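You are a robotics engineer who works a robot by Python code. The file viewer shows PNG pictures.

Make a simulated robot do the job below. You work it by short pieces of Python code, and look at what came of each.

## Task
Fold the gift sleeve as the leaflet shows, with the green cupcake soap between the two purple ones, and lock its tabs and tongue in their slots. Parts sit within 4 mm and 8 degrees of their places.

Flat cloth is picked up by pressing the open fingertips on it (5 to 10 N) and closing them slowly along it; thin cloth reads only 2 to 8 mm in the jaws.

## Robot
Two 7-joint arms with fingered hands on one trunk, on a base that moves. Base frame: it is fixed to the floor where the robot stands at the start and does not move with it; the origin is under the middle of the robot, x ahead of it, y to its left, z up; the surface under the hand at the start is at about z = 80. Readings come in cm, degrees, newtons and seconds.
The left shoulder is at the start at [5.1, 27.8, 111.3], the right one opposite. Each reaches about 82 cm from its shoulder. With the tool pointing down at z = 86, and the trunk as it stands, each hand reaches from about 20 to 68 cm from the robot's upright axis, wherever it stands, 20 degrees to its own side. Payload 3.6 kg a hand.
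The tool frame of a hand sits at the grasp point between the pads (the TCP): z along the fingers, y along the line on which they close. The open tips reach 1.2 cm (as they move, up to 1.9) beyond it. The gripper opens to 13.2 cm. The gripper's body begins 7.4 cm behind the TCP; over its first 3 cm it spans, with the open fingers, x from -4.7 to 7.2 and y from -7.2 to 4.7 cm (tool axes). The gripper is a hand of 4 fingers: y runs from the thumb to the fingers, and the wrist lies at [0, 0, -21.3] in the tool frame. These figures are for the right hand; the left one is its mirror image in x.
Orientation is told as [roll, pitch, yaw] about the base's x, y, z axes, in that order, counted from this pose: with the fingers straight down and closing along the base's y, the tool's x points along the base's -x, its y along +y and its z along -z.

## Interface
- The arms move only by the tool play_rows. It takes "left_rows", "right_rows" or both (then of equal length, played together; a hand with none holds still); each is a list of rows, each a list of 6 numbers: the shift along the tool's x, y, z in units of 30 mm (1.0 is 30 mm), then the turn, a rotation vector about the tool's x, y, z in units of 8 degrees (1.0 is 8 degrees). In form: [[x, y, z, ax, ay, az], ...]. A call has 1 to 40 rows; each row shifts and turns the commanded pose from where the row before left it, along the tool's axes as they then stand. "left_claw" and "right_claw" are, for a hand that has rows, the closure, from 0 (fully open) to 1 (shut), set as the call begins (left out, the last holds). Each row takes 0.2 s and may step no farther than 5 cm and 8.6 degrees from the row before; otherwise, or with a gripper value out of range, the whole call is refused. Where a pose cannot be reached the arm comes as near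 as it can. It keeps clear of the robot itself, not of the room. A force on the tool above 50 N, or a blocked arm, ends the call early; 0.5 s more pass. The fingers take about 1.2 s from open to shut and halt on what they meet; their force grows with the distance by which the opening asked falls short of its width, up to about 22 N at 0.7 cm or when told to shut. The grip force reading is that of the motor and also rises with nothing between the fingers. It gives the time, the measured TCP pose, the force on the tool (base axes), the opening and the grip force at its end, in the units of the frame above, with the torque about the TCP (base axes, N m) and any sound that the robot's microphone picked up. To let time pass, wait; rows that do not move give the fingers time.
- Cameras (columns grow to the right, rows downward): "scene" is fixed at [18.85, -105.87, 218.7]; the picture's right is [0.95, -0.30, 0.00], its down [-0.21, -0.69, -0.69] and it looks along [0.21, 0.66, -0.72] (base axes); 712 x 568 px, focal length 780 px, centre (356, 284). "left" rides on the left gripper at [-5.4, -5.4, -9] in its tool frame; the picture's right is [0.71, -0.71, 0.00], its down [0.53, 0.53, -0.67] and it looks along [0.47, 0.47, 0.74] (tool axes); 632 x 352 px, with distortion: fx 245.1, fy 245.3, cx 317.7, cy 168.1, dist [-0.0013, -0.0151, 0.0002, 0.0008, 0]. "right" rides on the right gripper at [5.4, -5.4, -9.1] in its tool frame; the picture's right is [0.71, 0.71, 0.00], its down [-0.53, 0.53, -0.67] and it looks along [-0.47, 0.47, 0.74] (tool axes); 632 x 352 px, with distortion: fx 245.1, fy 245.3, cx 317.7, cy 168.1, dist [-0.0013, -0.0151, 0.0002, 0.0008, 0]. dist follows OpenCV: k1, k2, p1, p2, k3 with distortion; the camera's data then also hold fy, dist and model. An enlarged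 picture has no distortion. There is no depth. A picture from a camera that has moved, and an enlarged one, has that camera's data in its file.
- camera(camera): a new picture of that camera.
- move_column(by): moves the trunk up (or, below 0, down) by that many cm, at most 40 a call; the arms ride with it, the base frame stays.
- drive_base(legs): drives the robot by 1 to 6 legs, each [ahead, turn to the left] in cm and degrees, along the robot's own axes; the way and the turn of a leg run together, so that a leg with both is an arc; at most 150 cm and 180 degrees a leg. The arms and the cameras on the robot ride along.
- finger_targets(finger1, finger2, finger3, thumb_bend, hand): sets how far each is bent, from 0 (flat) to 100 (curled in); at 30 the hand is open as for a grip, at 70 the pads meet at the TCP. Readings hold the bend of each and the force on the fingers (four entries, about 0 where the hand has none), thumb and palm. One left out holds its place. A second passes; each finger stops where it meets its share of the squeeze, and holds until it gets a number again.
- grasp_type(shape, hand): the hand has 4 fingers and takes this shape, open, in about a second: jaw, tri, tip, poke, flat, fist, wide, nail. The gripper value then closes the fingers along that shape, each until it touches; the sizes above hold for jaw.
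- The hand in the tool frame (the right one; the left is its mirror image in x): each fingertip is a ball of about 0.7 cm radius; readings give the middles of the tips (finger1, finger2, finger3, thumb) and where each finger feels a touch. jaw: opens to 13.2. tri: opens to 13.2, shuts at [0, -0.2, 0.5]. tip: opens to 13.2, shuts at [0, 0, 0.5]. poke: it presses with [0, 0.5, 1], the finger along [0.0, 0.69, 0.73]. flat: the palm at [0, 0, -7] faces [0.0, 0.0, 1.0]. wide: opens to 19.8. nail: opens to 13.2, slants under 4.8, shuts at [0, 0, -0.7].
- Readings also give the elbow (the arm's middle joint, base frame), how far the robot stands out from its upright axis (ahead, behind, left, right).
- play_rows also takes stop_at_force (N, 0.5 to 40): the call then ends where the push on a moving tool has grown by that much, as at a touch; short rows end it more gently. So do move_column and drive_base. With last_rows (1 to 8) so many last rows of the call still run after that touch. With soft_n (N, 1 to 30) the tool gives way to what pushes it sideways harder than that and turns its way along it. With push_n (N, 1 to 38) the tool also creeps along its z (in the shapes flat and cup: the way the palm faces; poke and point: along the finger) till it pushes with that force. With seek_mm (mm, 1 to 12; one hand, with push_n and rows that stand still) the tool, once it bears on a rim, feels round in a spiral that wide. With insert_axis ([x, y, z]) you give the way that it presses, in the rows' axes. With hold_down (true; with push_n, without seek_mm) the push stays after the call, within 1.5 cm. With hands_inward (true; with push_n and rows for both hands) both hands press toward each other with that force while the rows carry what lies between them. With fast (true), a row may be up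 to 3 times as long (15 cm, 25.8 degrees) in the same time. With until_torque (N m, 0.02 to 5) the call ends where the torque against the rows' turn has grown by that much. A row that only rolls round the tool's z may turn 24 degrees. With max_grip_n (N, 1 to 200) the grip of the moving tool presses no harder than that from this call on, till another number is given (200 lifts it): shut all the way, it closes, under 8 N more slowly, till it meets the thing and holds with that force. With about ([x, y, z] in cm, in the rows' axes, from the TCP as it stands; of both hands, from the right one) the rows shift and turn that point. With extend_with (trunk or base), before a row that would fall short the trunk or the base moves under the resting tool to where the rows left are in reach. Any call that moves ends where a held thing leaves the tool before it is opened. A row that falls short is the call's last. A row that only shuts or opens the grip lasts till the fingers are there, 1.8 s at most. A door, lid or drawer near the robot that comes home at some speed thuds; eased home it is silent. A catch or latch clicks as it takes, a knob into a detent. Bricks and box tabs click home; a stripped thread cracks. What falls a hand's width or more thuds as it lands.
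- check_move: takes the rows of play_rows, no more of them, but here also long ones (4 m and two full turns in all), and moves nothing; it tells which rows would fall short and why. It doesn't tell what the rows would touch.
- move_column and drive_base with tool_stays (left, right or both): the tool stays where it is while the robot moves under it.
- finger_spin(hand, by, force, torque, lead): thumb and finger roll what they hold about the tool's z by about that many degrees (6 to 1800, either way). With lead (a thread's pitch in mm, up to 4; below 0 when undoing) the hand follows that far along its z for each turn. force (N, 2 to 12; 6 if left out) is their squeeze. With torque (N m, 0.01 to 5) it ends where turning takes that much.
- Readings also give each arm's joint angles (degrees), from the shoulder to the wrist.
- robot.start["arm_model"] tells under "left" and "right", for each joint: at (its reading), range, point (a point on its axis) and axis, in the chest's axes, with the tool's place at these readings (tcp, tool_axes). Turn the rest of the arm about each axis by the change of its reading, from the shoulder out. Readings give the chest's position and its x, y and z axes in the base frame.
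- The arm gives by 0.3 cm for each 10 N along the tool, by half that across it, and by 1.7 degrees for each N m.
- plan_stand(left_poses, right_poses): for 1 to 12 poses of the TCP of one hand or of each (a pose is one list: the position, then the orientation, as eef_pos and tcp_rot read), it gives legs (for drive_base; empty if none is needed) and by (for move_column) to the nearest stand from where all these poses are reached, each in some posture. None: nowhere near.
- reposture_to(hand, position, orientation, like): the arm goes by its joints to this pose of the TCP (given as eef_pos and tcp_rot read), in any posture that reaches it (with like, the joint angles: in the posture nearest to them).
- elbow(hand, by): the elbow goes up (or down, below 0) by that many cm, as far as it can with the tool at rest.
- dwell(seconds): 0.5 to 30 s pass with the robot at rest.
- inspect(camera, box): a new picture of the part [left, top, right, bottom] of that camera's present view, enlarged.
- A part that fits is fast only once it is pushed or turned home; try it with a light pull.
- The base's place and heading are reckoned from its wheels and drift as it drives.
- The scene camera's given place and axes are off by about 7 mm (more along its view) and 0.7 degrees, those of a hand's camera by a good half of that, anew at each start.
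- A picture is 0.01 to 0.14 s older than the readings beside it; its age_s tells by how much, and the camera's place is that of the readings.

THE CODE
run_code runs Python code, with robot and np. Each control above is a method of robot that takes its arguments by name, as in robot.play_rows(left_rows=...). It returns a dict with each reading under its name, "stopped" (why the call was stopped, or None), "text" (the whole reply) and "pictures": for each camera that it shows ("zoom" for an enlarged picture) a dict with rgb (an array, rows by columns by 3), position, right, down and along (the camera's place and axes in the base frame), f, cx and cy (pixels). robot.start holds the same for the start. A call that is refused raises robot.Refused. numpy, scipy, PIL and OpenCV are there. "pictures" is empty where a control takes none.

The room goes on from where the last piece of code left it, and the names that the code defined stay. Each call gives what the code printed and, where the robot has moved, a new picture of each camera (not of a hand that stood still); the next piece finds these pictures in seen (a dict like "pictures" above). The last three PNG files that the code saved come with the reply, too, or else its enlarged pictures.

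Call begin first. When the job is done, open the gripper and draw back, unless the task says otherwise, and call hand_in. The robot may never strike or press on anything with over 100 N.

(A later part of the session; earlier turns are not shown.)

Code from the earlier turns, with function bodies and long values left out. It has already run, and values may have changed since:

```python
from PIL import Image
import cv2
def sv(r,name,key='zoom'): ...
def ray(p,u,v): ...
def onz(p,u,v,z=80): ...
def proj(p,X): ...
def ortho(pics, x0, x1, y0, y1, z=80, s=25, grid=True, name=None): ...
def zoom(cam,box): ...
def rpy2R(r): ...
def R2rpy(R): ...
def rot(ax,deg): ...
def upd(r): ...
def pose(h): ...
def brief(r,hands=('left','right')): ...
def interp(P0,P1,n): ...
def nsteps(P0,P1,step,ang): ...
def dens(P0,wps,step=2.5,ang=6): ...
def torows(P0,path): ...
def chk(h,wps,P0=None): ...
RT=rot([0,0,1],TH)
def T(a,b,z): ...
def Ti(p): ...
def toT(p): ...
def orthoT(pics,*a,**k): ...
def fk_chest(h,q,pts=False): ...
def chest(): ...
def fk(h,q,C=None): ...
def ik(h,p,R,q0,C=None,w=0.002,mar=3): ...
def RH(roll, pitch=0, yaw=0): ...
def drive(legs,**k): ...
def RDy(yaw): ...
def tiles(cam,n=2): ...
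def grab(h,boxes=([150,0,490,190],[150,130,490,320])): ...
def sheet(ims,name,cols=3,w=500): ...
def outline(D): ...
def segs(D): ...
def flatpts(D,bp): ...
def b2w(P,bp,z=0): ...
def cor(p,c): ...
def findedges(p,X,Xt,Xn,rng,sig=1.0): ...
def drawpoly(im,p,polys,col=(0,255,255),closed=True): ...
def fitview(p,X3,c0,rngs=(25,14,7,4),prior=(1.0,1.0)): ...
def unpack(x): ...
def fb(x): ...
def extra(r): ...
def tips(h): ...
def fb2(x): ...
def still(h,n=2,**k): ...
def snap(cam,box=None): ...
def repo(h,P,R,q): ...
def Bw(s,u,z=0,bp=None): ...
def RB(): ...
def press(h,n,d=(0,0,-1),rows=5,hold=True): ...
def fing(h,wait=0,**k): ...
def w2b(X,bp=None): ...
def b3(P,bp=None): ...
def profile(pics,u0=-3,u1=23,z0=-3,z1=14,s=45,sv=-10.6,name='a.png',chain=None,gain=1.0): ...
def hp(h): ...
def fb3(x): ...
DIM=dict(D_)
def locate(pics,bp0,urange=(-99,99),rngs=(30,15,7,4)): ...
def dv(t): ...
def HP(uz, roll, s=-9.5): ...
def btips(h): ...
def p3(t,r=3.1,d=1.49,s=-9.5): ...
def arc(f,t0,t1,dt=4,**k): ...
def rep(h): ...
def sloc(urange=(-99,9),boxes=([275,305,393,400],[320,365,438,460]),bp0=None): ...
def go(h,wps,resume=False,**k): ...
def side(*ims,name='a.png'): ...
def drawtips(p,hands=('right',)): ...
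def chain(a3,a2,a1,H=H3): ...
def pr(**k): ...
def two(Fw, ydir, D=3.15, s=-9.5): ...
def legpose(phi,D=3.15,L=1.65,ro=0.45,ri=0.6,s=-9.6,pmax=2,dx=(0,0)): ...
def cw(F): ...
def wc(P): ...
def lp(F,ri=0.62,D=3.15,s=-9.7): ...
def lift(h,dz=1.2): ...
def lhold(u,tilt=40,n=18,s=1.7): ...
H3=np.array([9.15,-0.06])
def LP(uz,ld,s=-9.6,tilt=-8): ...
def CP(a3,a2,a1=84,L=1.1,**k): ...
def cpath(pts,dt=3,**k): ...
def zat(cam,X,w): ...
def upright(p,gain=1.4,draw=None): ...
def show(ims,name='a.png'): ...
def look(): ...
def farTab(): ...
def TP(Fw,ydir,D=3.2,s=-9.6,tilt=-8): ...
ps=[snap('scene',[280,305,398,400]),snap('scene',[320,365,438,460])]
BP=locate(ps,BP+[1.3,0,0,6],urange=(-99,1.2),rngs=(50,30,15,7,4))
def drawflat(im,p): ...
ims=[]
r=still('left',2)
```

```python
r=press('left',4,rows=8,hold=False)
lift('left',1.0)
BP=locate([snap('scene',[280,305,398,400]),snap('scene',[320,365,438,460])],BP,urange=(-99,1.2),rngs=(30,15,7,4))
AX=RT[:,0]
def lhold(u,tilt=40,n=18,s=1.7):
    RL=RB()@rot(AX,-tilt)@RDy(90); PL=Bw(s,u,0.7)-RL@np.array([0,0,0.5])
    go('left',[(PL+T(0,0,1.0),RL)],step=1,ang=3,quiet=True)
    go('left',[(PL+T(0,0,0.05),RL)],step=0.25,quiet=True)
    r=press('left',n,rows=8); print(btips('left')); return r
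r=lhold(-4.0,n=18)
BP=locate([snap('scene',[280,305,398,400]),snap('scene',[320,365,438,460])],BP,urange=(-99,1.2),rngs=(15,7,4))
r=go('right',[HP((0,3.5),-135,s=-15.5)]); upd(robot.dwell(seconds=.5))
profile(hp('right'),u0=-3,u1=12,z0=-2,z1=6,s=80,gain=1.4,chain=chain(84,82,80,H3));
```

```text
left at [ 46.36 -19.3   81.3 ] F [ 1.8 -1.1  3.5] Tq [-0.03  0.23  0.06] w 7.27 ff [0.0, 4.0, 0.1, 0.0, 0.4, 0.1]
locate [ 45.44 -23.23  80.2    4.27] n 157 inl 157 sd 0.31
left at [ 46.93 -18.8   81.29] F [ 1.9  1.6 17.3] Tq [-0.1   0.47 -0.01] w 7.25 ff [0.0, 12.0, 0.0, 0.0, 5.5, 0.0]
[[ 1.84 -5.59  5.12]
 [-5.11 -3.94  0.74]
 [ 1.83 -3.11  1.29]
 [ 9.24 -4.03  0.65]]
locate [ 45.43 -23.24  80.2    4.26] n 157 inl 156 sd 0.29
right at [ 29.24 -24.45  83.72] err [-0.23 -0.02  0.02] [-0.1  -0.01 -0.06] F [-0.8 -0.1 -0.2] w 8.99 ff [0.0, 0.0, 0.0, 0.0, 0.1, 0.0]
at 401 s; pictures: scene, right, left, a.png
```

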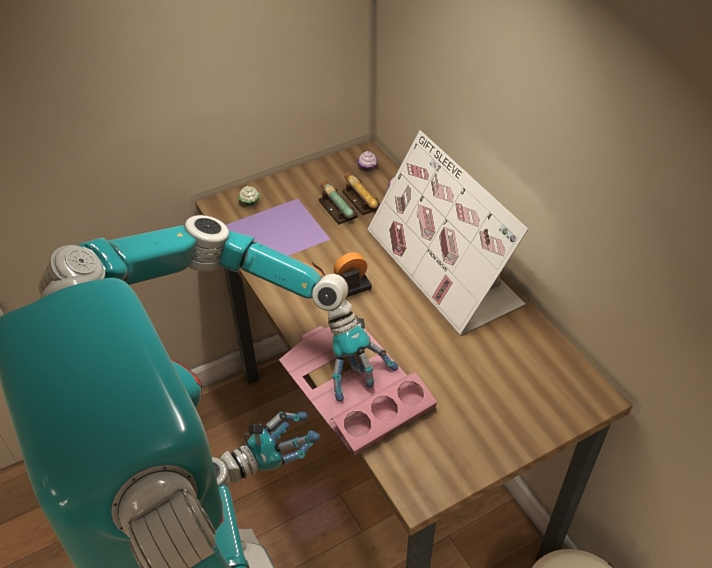

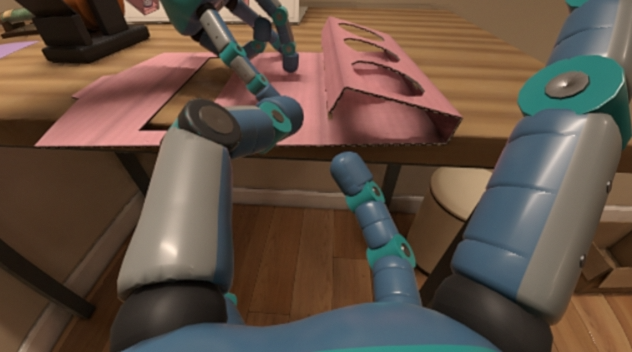

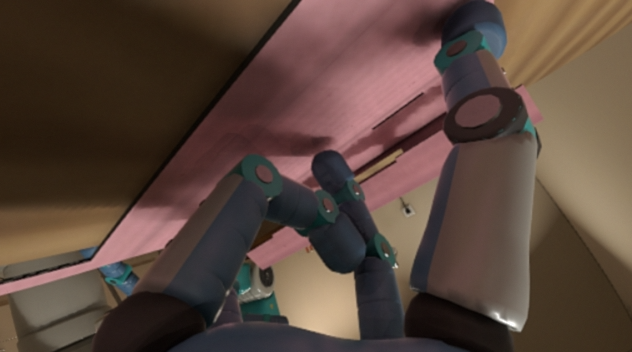

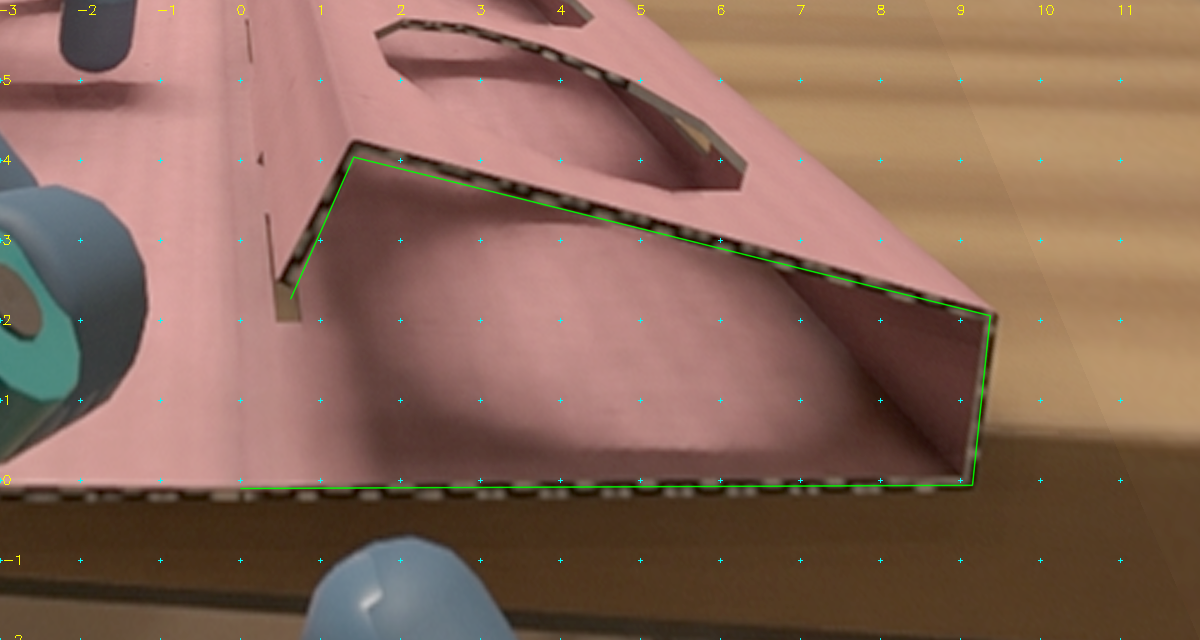

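```python
Pp=np.array([1.42,4.1])+1.12*dv(243)
r=go('right',[LP(Pp,243,s=-14)],stop_at_force=3); r=go('right',[LP(Pp,243,s=-9.7)],step=0.4,stop_at_force=3); rep('right')
r=fing('right',finger2=75,thumb_bend=75); r=rep('right'); print(r['right_fingertips'])
show([pr(u0=-1,u1=11,z0=-1,z1=6)])
```

```text
right at [ 31.16 -25.11  83.28] err [ 0.11  0.15 -0.08] [0.13 0.01 0.2 ] F [ 0.2  0.7 -0.1] w 8.99 ff [0.0, 0.0, 0.1, 0.0, 0.0, 0.1]
right at [ 35.19 -25.09  83.44] err [-0.14 -0.15  0.08] [ 0.24  0.   -0.51] F [ 0.7 -0.5  0.2] w 8.99 ff [0.0, 0.0, 0.1, 0.1, 0.0, 0.0]
right at [ 35.17 -25.08  83.44] F [0.9 0.1 0.3] Tq [-0.03  0.01 -0.02] w 8.99 ff [0.0, 0.0, 0.0, 0.0, 0.0, 0.1]
   tips [[-9.86, 2.6, 2.36], [-9.81, -0.78, 4.08]] touch None other ff [0.0, 12.5, 0.0, 0.1, 6.2, 0.0]
right tips [[10.16, 0.02, -1.4], [-0.1, 0.87, 0.39], [-9.82, 0.01, -1.1], [-0.03, -0.12, 0.27]] bend [0.0, 69.0, 1.0, 72.0] ff [0.1, 6.6, 0.0, 0.1, 8.2, 0.1]
right at [ 35.18 -25.12  83.38] F [1.1 1.1 0.6] Tq [-0.03 -0.03  0.  ] w 8.7 ff [0.1, 7.6, 0.1, 0.0, 9.6, 0.0]
   tips [[-9.92, 2.02, 2.64], [-10.17, 0.99, 3.2]] touch [None, [0.02, 0.52, 0.39], None, [-0.04, 0.27, 0.19]] other ff [0.1, 12.7, 0.0, 0.0, 6.3, 0.0]
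[[10.16, 0.02, -1.4], [0.0, 1.05, 0.46], [-9.82, 0.01, -1.1], [-0.01, -0.12, 0.2]]
at 408 s; pictures: scene, right, a.png
```

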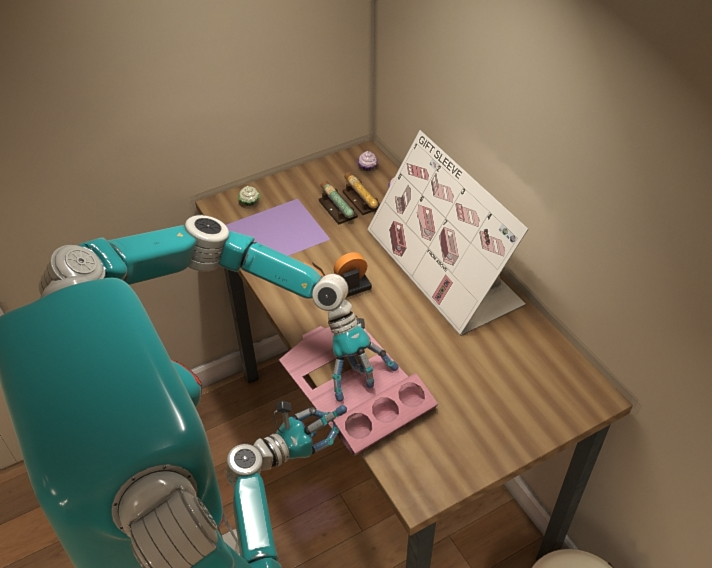

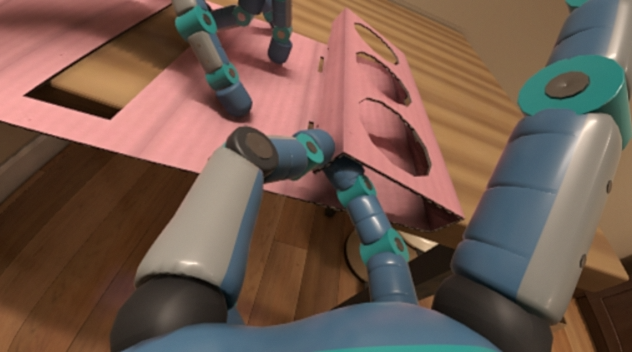

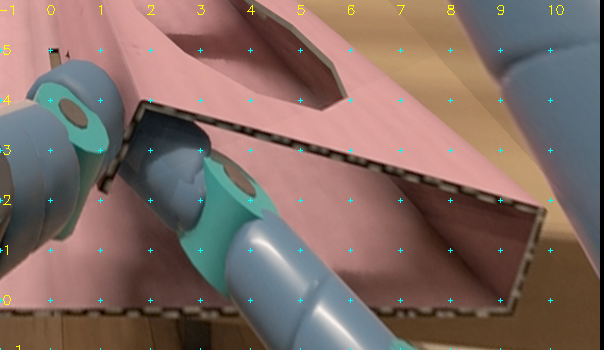

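```python
r=fing('right',finger2=64,thumb_bend=64)
r=go('right',[LP(Pp,243,s=-9.45)],step=0.2,stop_at_force=3,resume=True)
r=still('right',8,right_claw=1.0,max_grip_n=10); r=fing('right',finger1=0,finger3=0); r=rep('right'); print(btips('right'))
r=go('right',[LP((0.95,1.9),262,s=-9.5),LP((0.95,1.25),268,s=-9.5)],step=0.12,ang=2,quiet=True,stop_at_force=4); rep('right')
p=cor(robot.camera(camera='left')['pictures']['left'],'left'); uv=proj(p,b3([5.5,0.8,0.2])); FB=[uv[0]-53,max(0,uv[1]-30),uv[0]+53,max(0,uv[1]-30)+59]
look()
```

```text
right tips [[10.16, 0.02, -1.4], [-0.02, 1.7, 0.52], [-9.82, 0.01, -1.1], [0.05, -1.7, 0.61]] bend [0.0, 64.0, 1.0, 64.0] ff [0.1, 0.0, 0.1, 0.0, 0.0, 0.0]
right at [ 35.61 -24.88  83.31] err [ 0.03  0.05 -0.05] [-0.03  0.15 -0.15] F [-0.1  0.5  0.5] w 8.92 ff [0.1, 0.1, 0.0, 0.0, 0.1, 0.0]
right at [ 35.58 -24.9   83.17] F [0.7 0.1 0.7] Tq [-0.   -0.02 -0.01] w 0.0 ff [0.1, 0.1, 0.0, 0.0, 0.0, 0.1]
right tips [[8.77, -0.02, -0.17], [0.03, 0.41, 0.53], [-9.77, 0.01, -1.06], [-0.03, -0.37, 0.59]] bend [13.0, 71.0, 3.0, 70.0] ff [0.0, 0.0, 0.0, 0.0, 0.0, 0.0]
right at [ 35.58 -24.9   83.17] F [0.3 0.1 0.4] Tq [-0.   -0.02 -0.04] w 7.56 ff [0.0, 0.0, 0.1, 0.0, 0.0, 0.0]
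   tips [[-9.42, 1.27, 2.74], [-9.36, 0.54, 3.04]] touch None other ff [0.1, 12.6, 0.0, 0.1, 6.2, 0.0]
[[ -9.11   4.98  10.91]
 [ -9.42   1.27   2.74]
 [-12.37  -3.4   -5.52]
 [ -9.36   0.54   3.04]]
right at [ 35.49 -24.96  81.51] F [-0.4 -0.1 -0.3] Tq [ 0.02  0.01 -0.03] w 8.41 ff [0.0, 0.1, 0.0, 0.0, 0.0, 0.0]
   tips [[-9.51, 1.38, 1.25], [-9.47, 0.6, 1.21]] touch None other ff [0.0, 12.6, 0.1, 0.0, 6.1, 0.0]
at 419 s; pictures: scene, right, a.png, b.png
```

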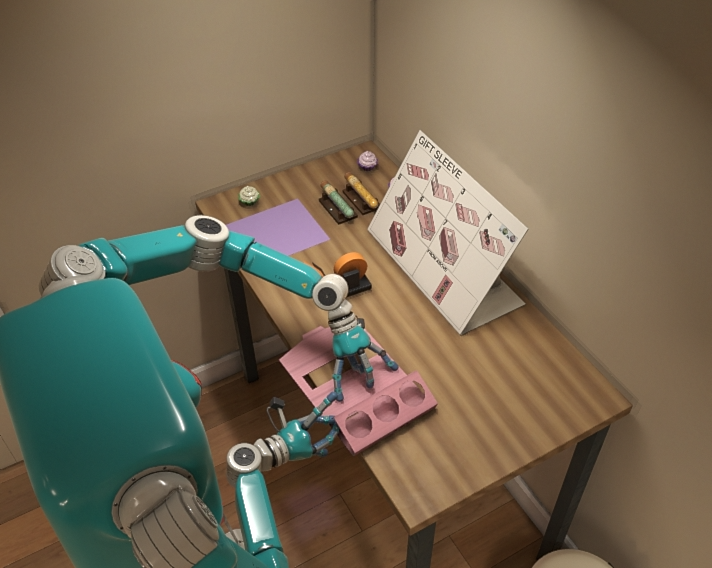

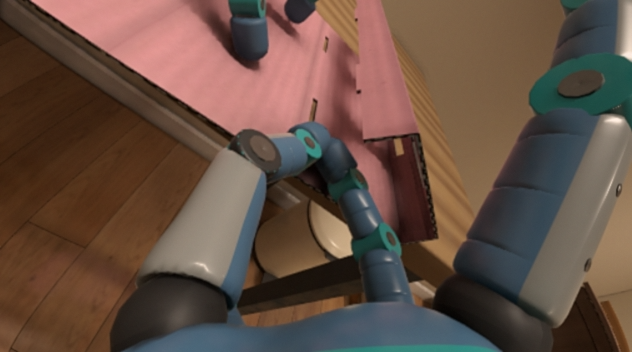

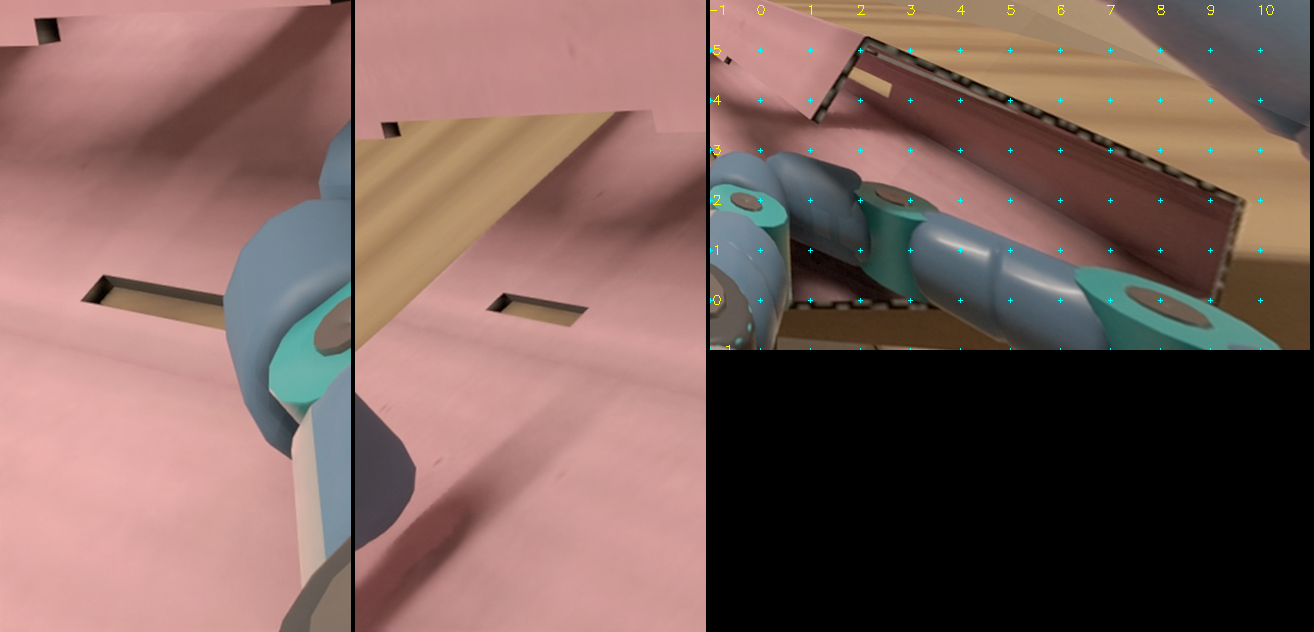

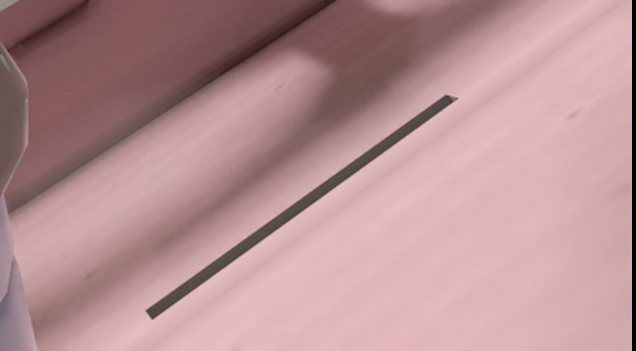

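```python
r=go('right',[LP((0.95,1.25),268,s=-14)],step=0.8,stop_at_force=3)
upd(robot.grasp_type(shape='tip',hand='right'))
Pp=np.array([2.1,5.2])+1.05*dv(237)
r=go('right',[LP(Pp,237,s=-14)],claw=0.864); r=still('right',4); a=pr(u0=-1,u1=11,z0=-1,z1=7)
r=go('right',[LP(Pp,237,s=-9.55)],step=0.4,stop_at_force=3); rep('right')
show([a,pr(u0=-1,u1=11,z0=-1,z1=7)])
```

```text
right at [ 31.09 -25.08  81.58] err [0.04 0.19 0.06] [ 0.05 -0.05 -0.01] F [ 0.1 -1.  -0.1] w 8.41 ff [0.0, 0.0, 0.0, 0.0, 0.1, 0.0]
right at [ 31.17 -26.06  84.67] err [ 0.08 -0.18  0.09] [-0.08  0.09 -0.  ] F [ 0.3  0.6 -0.2] w 3.85 ff [0.1, 0.0, 0.0, 0.0, 0.0, 0.0]
right at [ 31.14 -26.06  84.65] F [ 0.   1.  -0.9] Tq [ 0.    0.   -0.03] w 1.61 ff [0.0, 0.1, 0.0, 0.0, 0.1, 0.0]
right at [ 35.54 -25.56  84.57] err [ 0.01 -0.01 -0.01] [ 0.25 -0.27 -0.04] F [-0.6 -0.6 -0.1] w 1.71 ff [0.0, 0.0, 0.1, 0.0, 0.0, 0.0]
right at [ 35.54 -25.55  84.57] F [-0.6  0.2  0.4] Tq [ 0.01 -0.    0.  ] w 1.71 ff [0.0, 0.1, 0.1, 0.0, 0.0, 0.0]
   tips [[-9.48, 2.76, 3.5], [-9.53, 0.22, 5.15]] touch None other ff [0.0, 12.5, 0.1, 0.0, 6.0, 0.1]
at 428 s; pictures: scene, right, a.png
```

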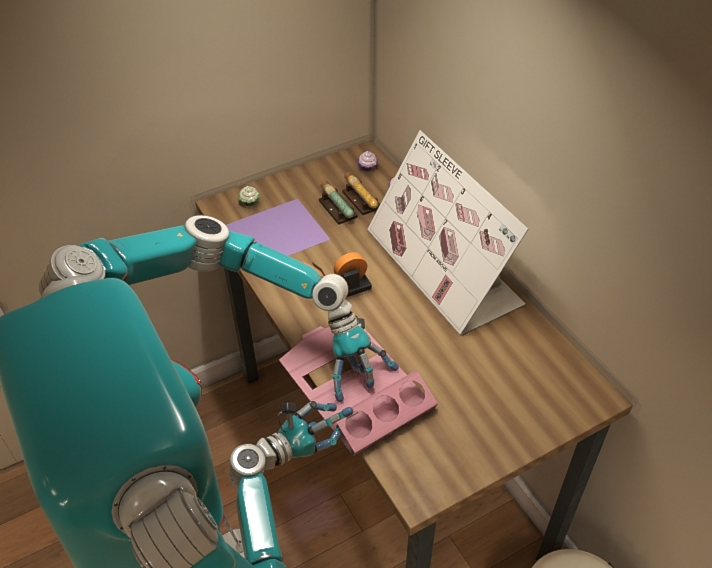

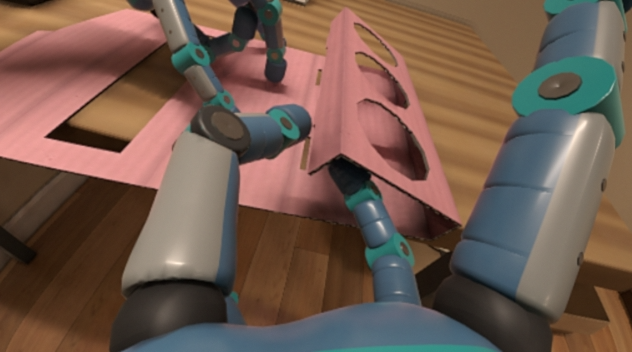

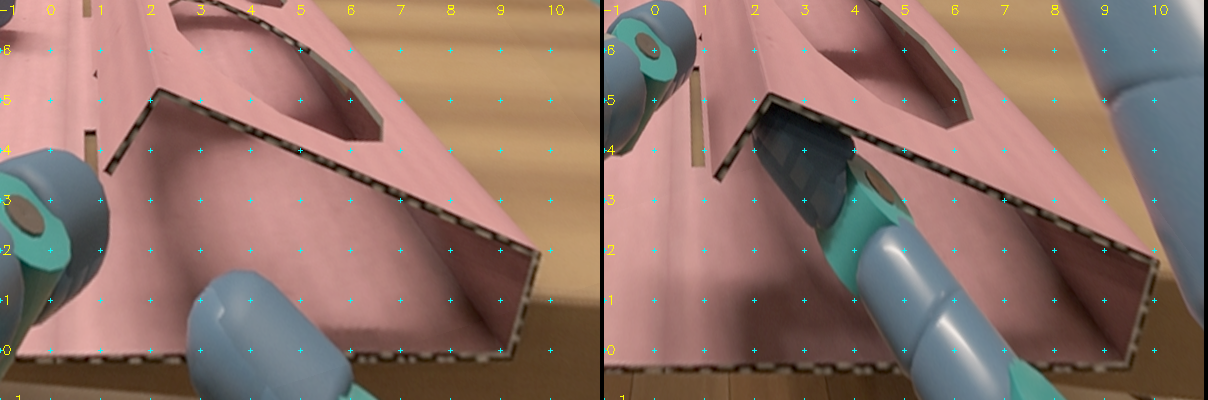

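```python
r=still('right',8,right_claw=1.0,max_grip_n=10); print(r['right_fingertips'])
if r['right_finger forces'][1]>4:
    r=fing('right',finger1=0,finger3=0); r=rep('right'); print(btips('right'))
    r=go('right',[LP((0.95,2.4),257,s=-9.55),LP((1.0,1.25),268,s=-9.55)],step=0.12,ang=2,quiet=True,stop_at_force=4); rep('right')
look()
```

```text
right at [ 35.59 -25.55  84.56] F [ 2.  -0.5  0.6] Tq [ 0.02 -0.01 -0.03] w 0.0 ff [0.0, 8.8, 0.0, 0.1, 9.0, 0.0]
[[7.77, 0.02, 0.52], [-0.06, 0.65, 0.44], [-7.61, -0.05, 0.42], [-0.04, -0.4, 0.47]]
right tips [[9.22, -0.02, -0.64], [-0.06, 0.65, 0.44], [-9.05, 0.03, -0.56], [-0.04, -0.4, 0.47]] bend [9.0, 70.0, 12.0, 70.0] ff [0.0, 8.8, 0.0, 0.0, 9.0, 0.1]
right at [ 35.59 -25.55  84.56] F [ 1.9 -0.  -0.4] Tq [0.   0.   0.02] w 7.79 ff [0.1, 8.8, 0.1, 0.1, 9.0, 0.0]
   tips [[-9.55, 2.05, 3.91], [-9.52, 1.18, 4.49]] touch [None, [0.13, 0.16, 0.55], None, [0.04, -0.04, 0.44]] other ff [0.1, 12.6, 0.0, 0.0, 6.2, 0.0]
[[ -9.37   6.6   12.09]
 [ -9.55   2.05   3.91]
 [-11.97  -3.38  -3.28]
 [ -9.52   1.18   4.49]]
right at [ 35.6  -24.95  81.35] F [ 1.1  0.6 -0.4] Tq [0.01 0.01 0.01] w 7.79 ff [0.0, 8.8, 0.0, 0.1, 9.1, 0.1]
   tips [[-9.5, 1.62, 1.01], [-9.47, 0.57, 1.06]] touch [None, [0.02, 0.15, 0.47], None, [0.03, -0.03, 0.51]] other ff [0.0, 11.4, 0.0, 0.0, 5.9, 0.0]
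at 439 s; pictures: scene, right, a.png, b.png
```

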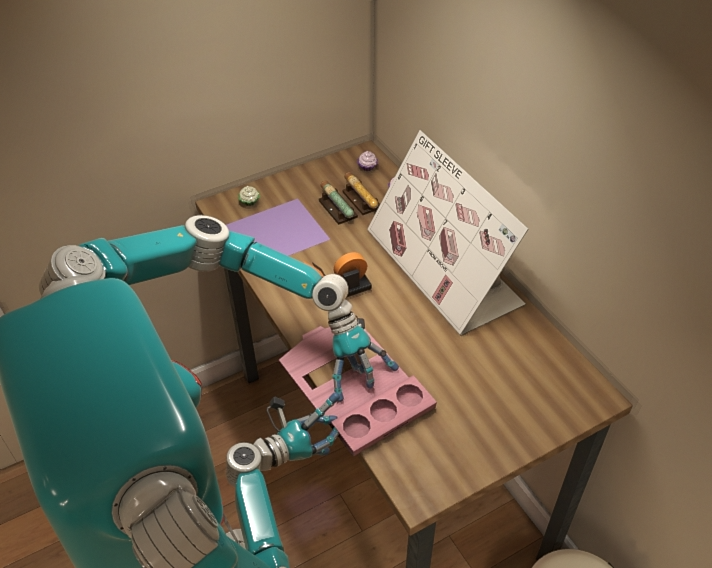

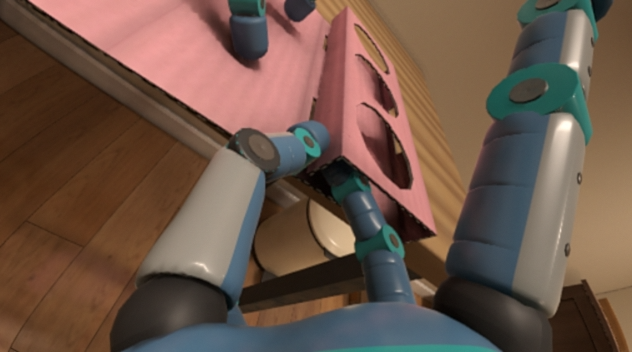

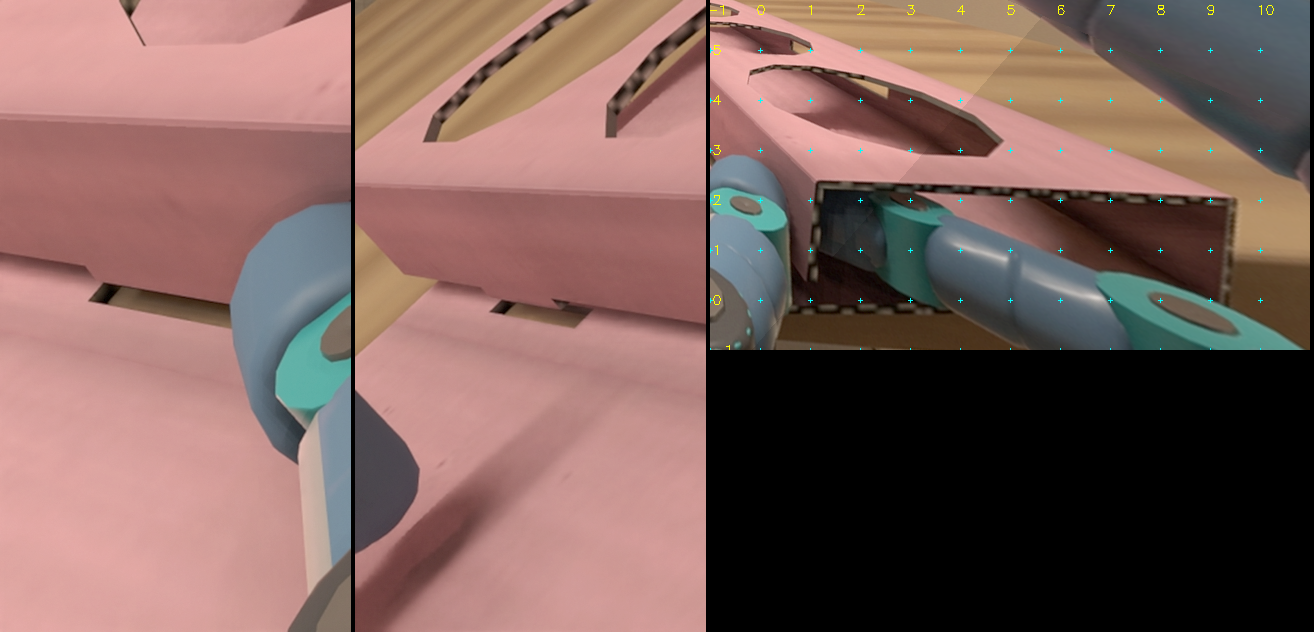

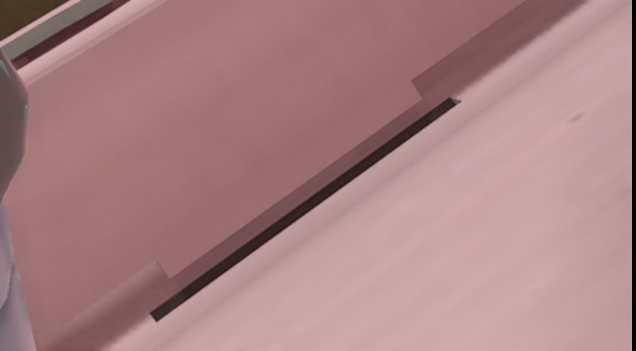

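```python
r=go('right',[LP((0.98,0.8),268,s=-9.55)],step=0.05,ang=2,cmd=True,quiet=True,stop_at_force=6); rep('right'); look()
```

```text
> heard: click, click
right at [ 35.55 -24.94  81.  ] F [1.2 0.4 1.6] Tq [ 0.02  0.02 -0.01] w 7.79 ff [0.0, 8.9, 0.0, 0.1, 9.2, 0.1]
   tips [[-9.55, 1.6, 0.66], [-9.52, 0.55, 0.71]] touch [None, [0.0, 0.23, 0.48], None, [-0.01, 0.02, 0.5]] other ff [0.0, 11.4, 0.0, 0.0, 5.8, 0.0]
at 442 s; pictures: scene, right, a.png, b.png
```

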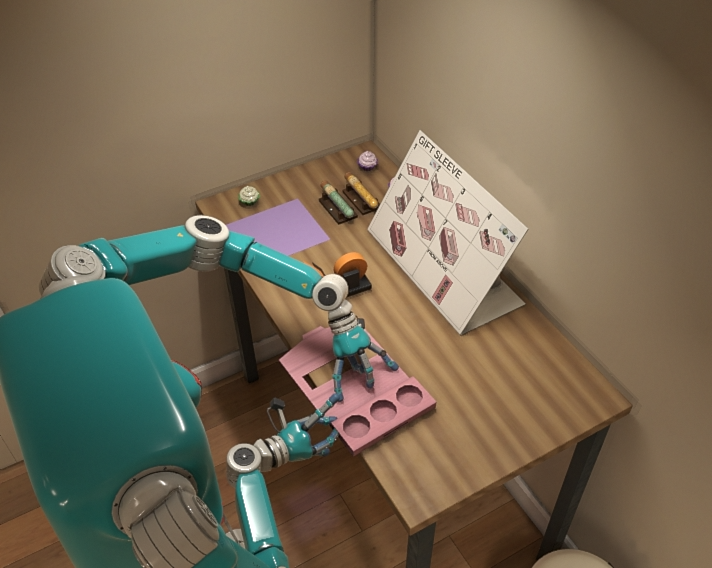

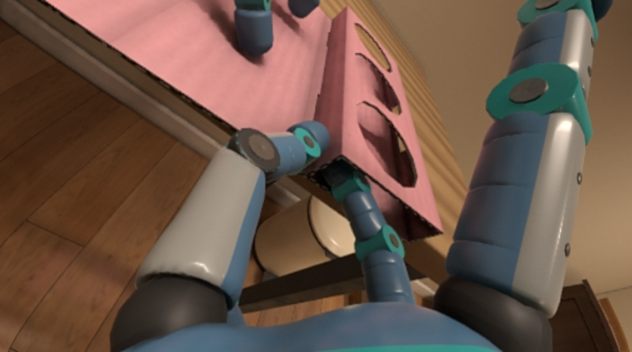

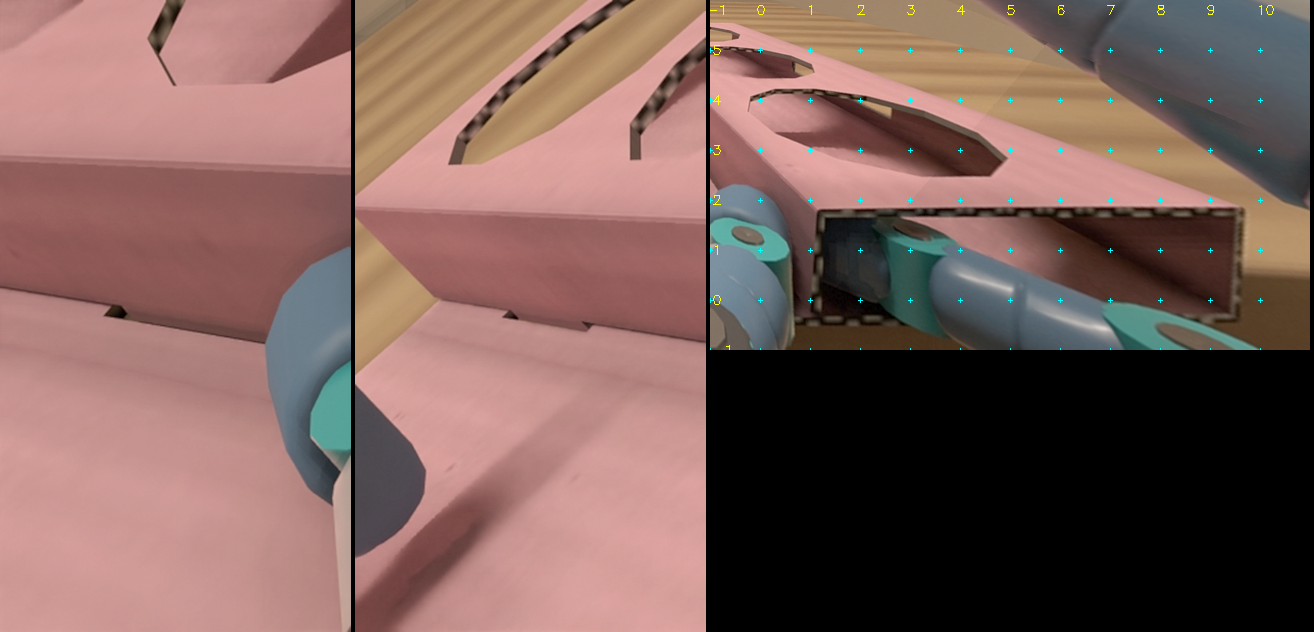

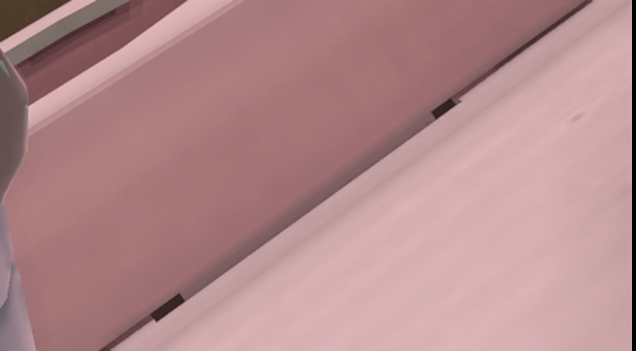

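```python
ims=[]
r=go('right',[LP((0.98,0.6),268,s=-9.55)],step=0.05,cmd=True,quiet=True); rep('right'); ims.append(farTab())
r=go('right',[LP((0.98,0.8),268,s=-9.55)],step=0.05,cmd=True,quiet=True); rep('right')
r=fing('right',finger2=65,thumb_bend=65); ims.append(farTab())
r=go('right',[LP((0.98,0.85),268,s=-14.5)],step=0.4,cmd=True,quiet=True,resume=True,stop_at_force=3); rep('right'); ims.append(farTab())
show([cv2.resize(i,None,fx=.75,fy=.75) for i in ims],'b.png')
r=go('right',[HP((-0.5,3.0),-135,s=-15.5)],stop_at_force=3); upd(robot.dwell(seconds=3))
profile(hp('right'),u0=-2,u1=11,z0=-1.5,z1=4,s=100,gain=1.4);
```

```text
right at [ 35.68 -24.81  80.98] F [0.7 0.7 3.8] Tq [-0.01  0.    0.01] w 7.79 ff [0.1, 9.3, 0.0, 0.0, 9.1, 0.1]
   tips [[-9.41, 1.48, 0.64], [-9.38, 0.44, 0.69]] touch [None, [-0.05, 0.15, 0.59], None, [0.12, -0.07, 0.49]] other ff [0.1, 11.3, 0.1, 0.0, 5.7, 0.0]
right at [ 35.55 -24.92  80.97] F [ 0.5 -1.1  0.3] Tq [ 0.02  0.02 -0.04] w 7.79 ff [0.0, 9.3, 0.0, 0.0, 9.2, 0.0]
   tips [[-9.55, 1.59, 0.63], [-9.52, 0.54, 0.68]] touch [None, [-0.05, 0.23, 0.44], None, [0.0, -0.01, 0.59]] other ff [0.0, 11.4, 0.0, 0.0, 5.9, 0.0]
right tips [[9.08, -0.01, -0.43], [0.01, 1.39, 0.5], [-9.79, 0.0, -1.15], [-0.04, -1.51, 0.5]] bend [10.0, 65.0, 2.0, 65.0] ff [0.1, 0.0, 0.0, 0.0, 0.0, 0.0]
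right at [ 30.76 -25.27  81.15] F [-0.3  0.8  0.5] Tq [-0.   -0.01  0.  ] w 7.84 ff [0.0, 0.1, 0.1, 0.0, 0.0, 0.0]
   tips [[-14.26, 2.44, 0.81], [-14.29, -0.59, 0.89]] touch None other ff [0.0, 11.4, 0.0, 0.0, 5.8, 0.0]
right at [ 29.27 -24.    83.17] err [-0.17 -0.07 -0.03] [-0.11  0.13  0.2 ] F [-0.2  0.8  0.4] w 7.84 ff [0.1, 0.0, 0.1, 0.1, 0.0, 0.0]
at 456 s; pictures: scene, right, b.png, a.png
```

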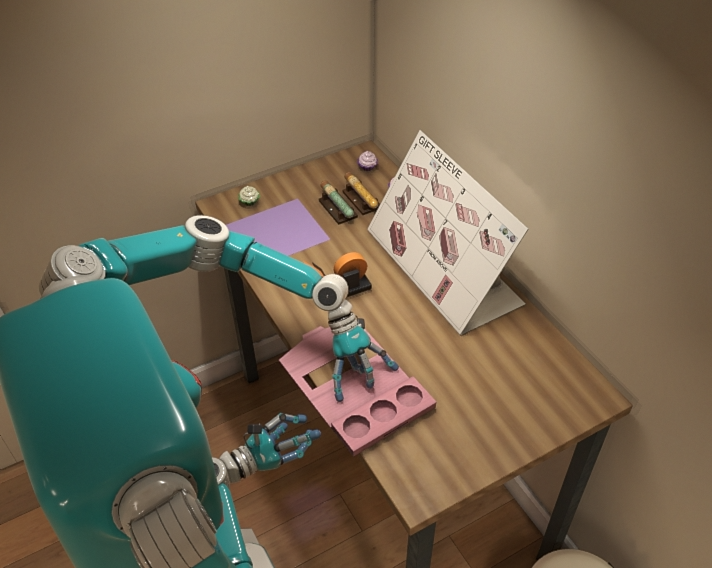

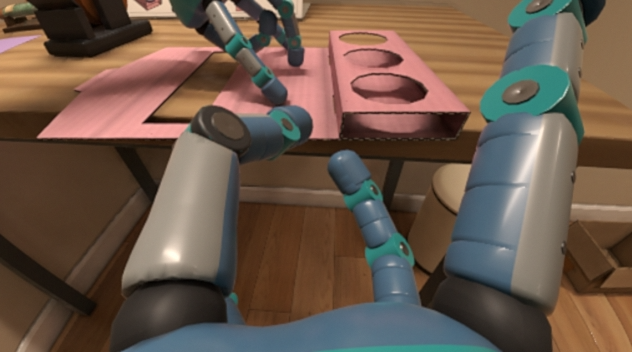

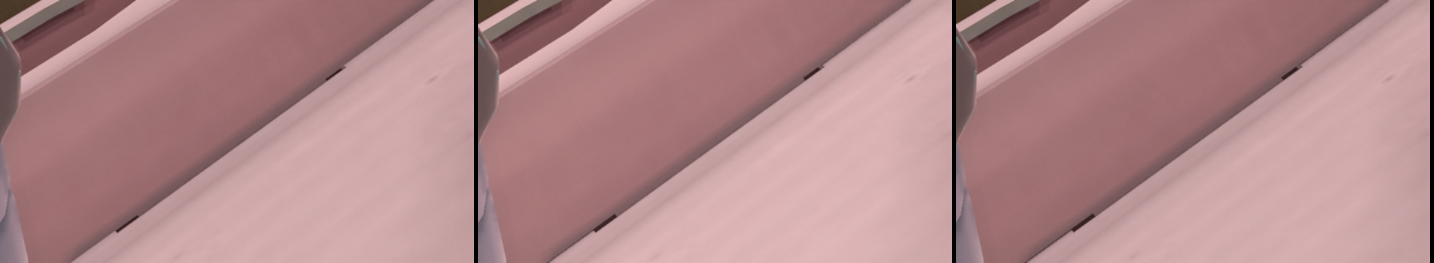

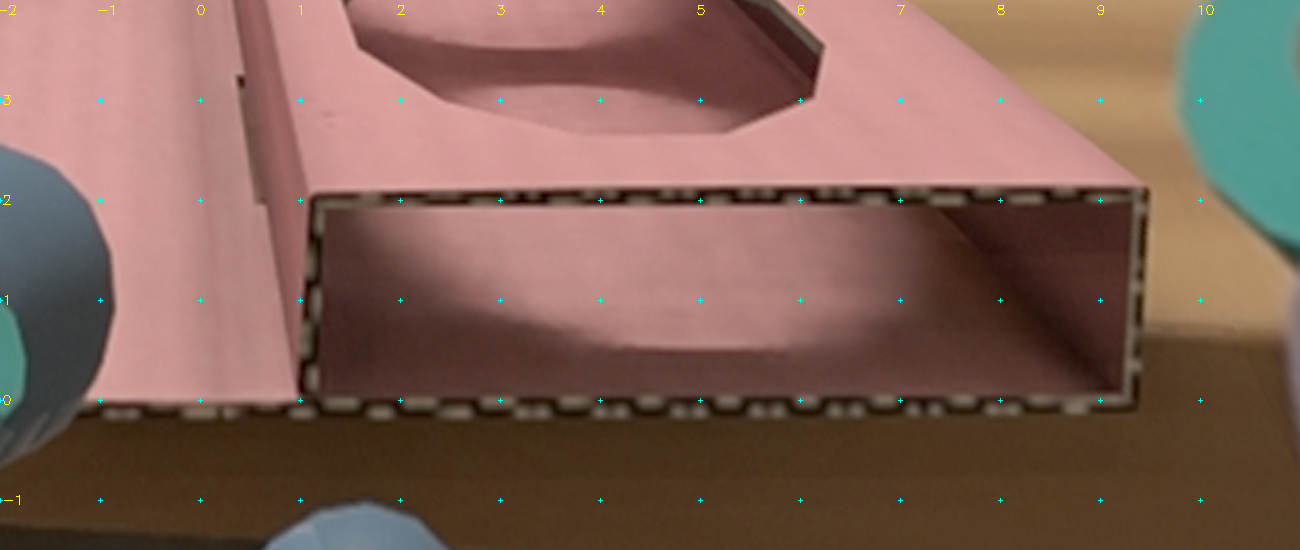

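```python
r=press('left',3,rows=8,hold=False); lift('left',1.5)
r=go('left',[(pose('left')[0]+T(0,0,8),pose('left')[1]),(T(30,2,104),RDy(20))],resume=True)
r=go('right',[(T(27,-40,84),RH(-150)),(T(31,-68,93),RH(-180))])
upd(robot.grasp_type(shape='fist',hand='right'))
P=T(28,-66,102); q,e=ik('right',P,RDy(-20),np.array([80,80,-65,110,105,-100,-20.])); print(q,e)
r=repo('right',P,RDy(-20),q)
BP=locate([snap('scene',[280,305,398,400]),snap('scene',[320,365,438,460])],BP,urange=(-99,0.3),rngs=(15,7,4))
Image.fromarray(snap('scene',[320,370,450,474])['rgb']).save('a.png')
```

```text
left at [ 46.91 -18.82  81.22] F [ 0.5 -1.   3.5] Tq [-0.06  0.16  0.01] w 7.27 ff [0.1, 2.8, 0.1, 0.0, 0.5, 0.0]
left at [ 29.89   2.15 104.02] err [-0.11  0.15  0.02] [-0.23  0.34  0.2 ] F [ 0.8  0.2 -0.1] w 7.23 ff [0.0, 0.0, 0.0, 0.1, 0.1, 0.2]
right at [ 30.94 -68.02  92.91] err [-0.06 -0.02 -0.09] [-0.1  0.1  0.3] F [0.2 0.7 0.2] w 7.84 ff [0.0, 0.0, 0.0, 0.0, 0.1, 0.1]
[ 72.09 104.05 -68.51 123.37 104.25 -82.27 -33.99] 0.0005889200991944761
[ 28.1  -66.   102.03] 0.2 [68.8, 104.4, -64.7, 123.8, 104.4, -82.6, -34.1] [  3.28 -80.73 126.33]
locate [ 45.36 -23.25  80.2    4.23] n 221 inl 221 sd 0.2
at 474 s; pictures: scene, right, left, a.png
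```

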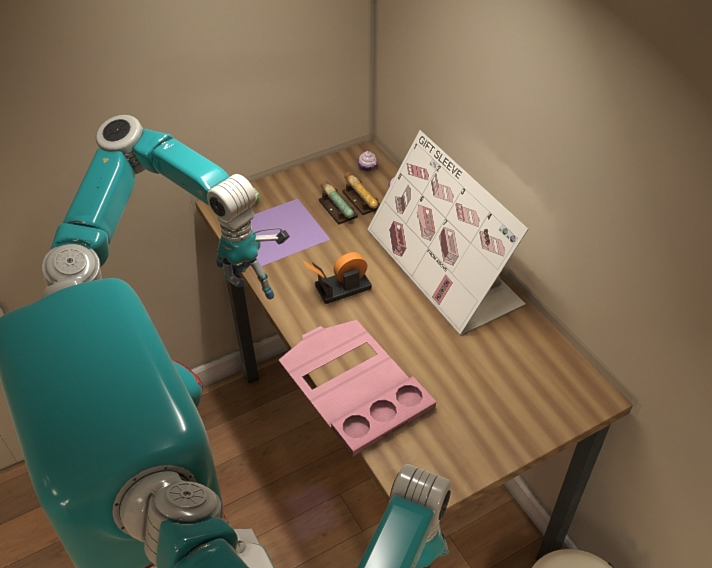

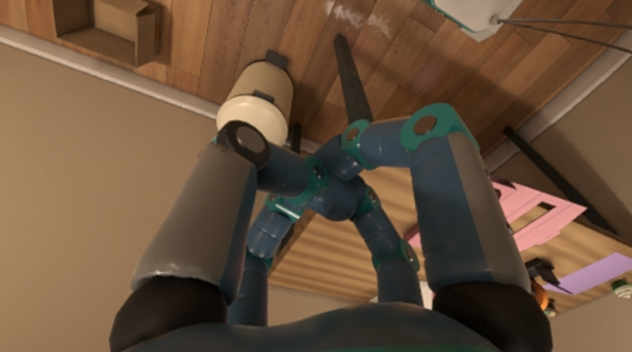

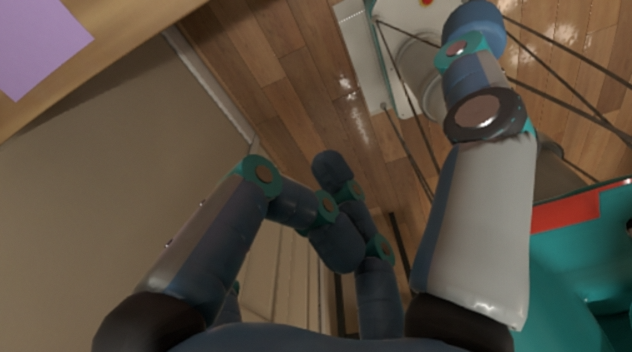

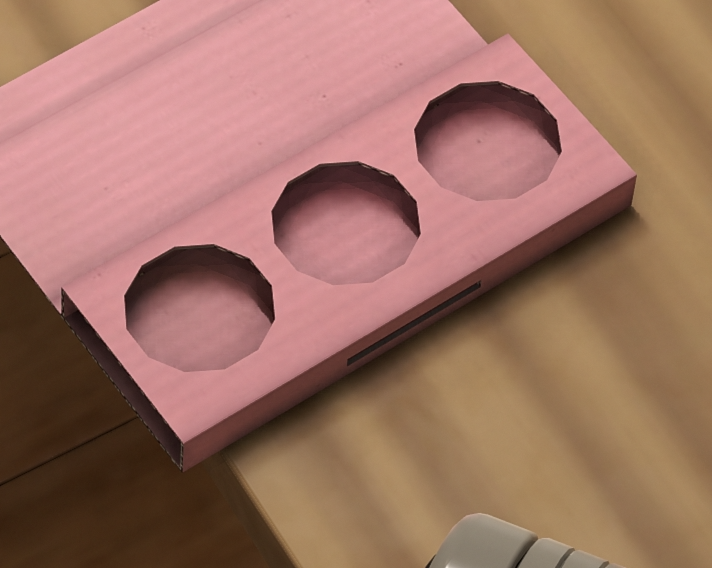

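```python
upd(robot.grasp_type(shape='wide',hand='left'))
r=go('left',[(T(42,15,104),RDy(-85))]); upd(robot.dwell(seconds=.5))
pl=snap('left',[130,130,500,336]); PL1=pl
Image.fromarray(pl['rgb'][::-1,::-1]).save('a.png')
sg1=snap('scene',[195,160,315,255]); sp1=snap('scene',[315,120,435,215])
show([sg1['rgb'],sp1['rgb']],'b.png')
```

```text
left at [ 42.02  14.9  104.06] err [ 0.02 -0.1   0.06] [ 0.07  0.41 -0.1 ] F [ 0.4 -0.3 -0.1] w 19.63 ff [0.0, 0.0, 0.1, 0.0, 0.1, 0.0]
at 479 s; pictures: scene, left, a.png, b.png
```

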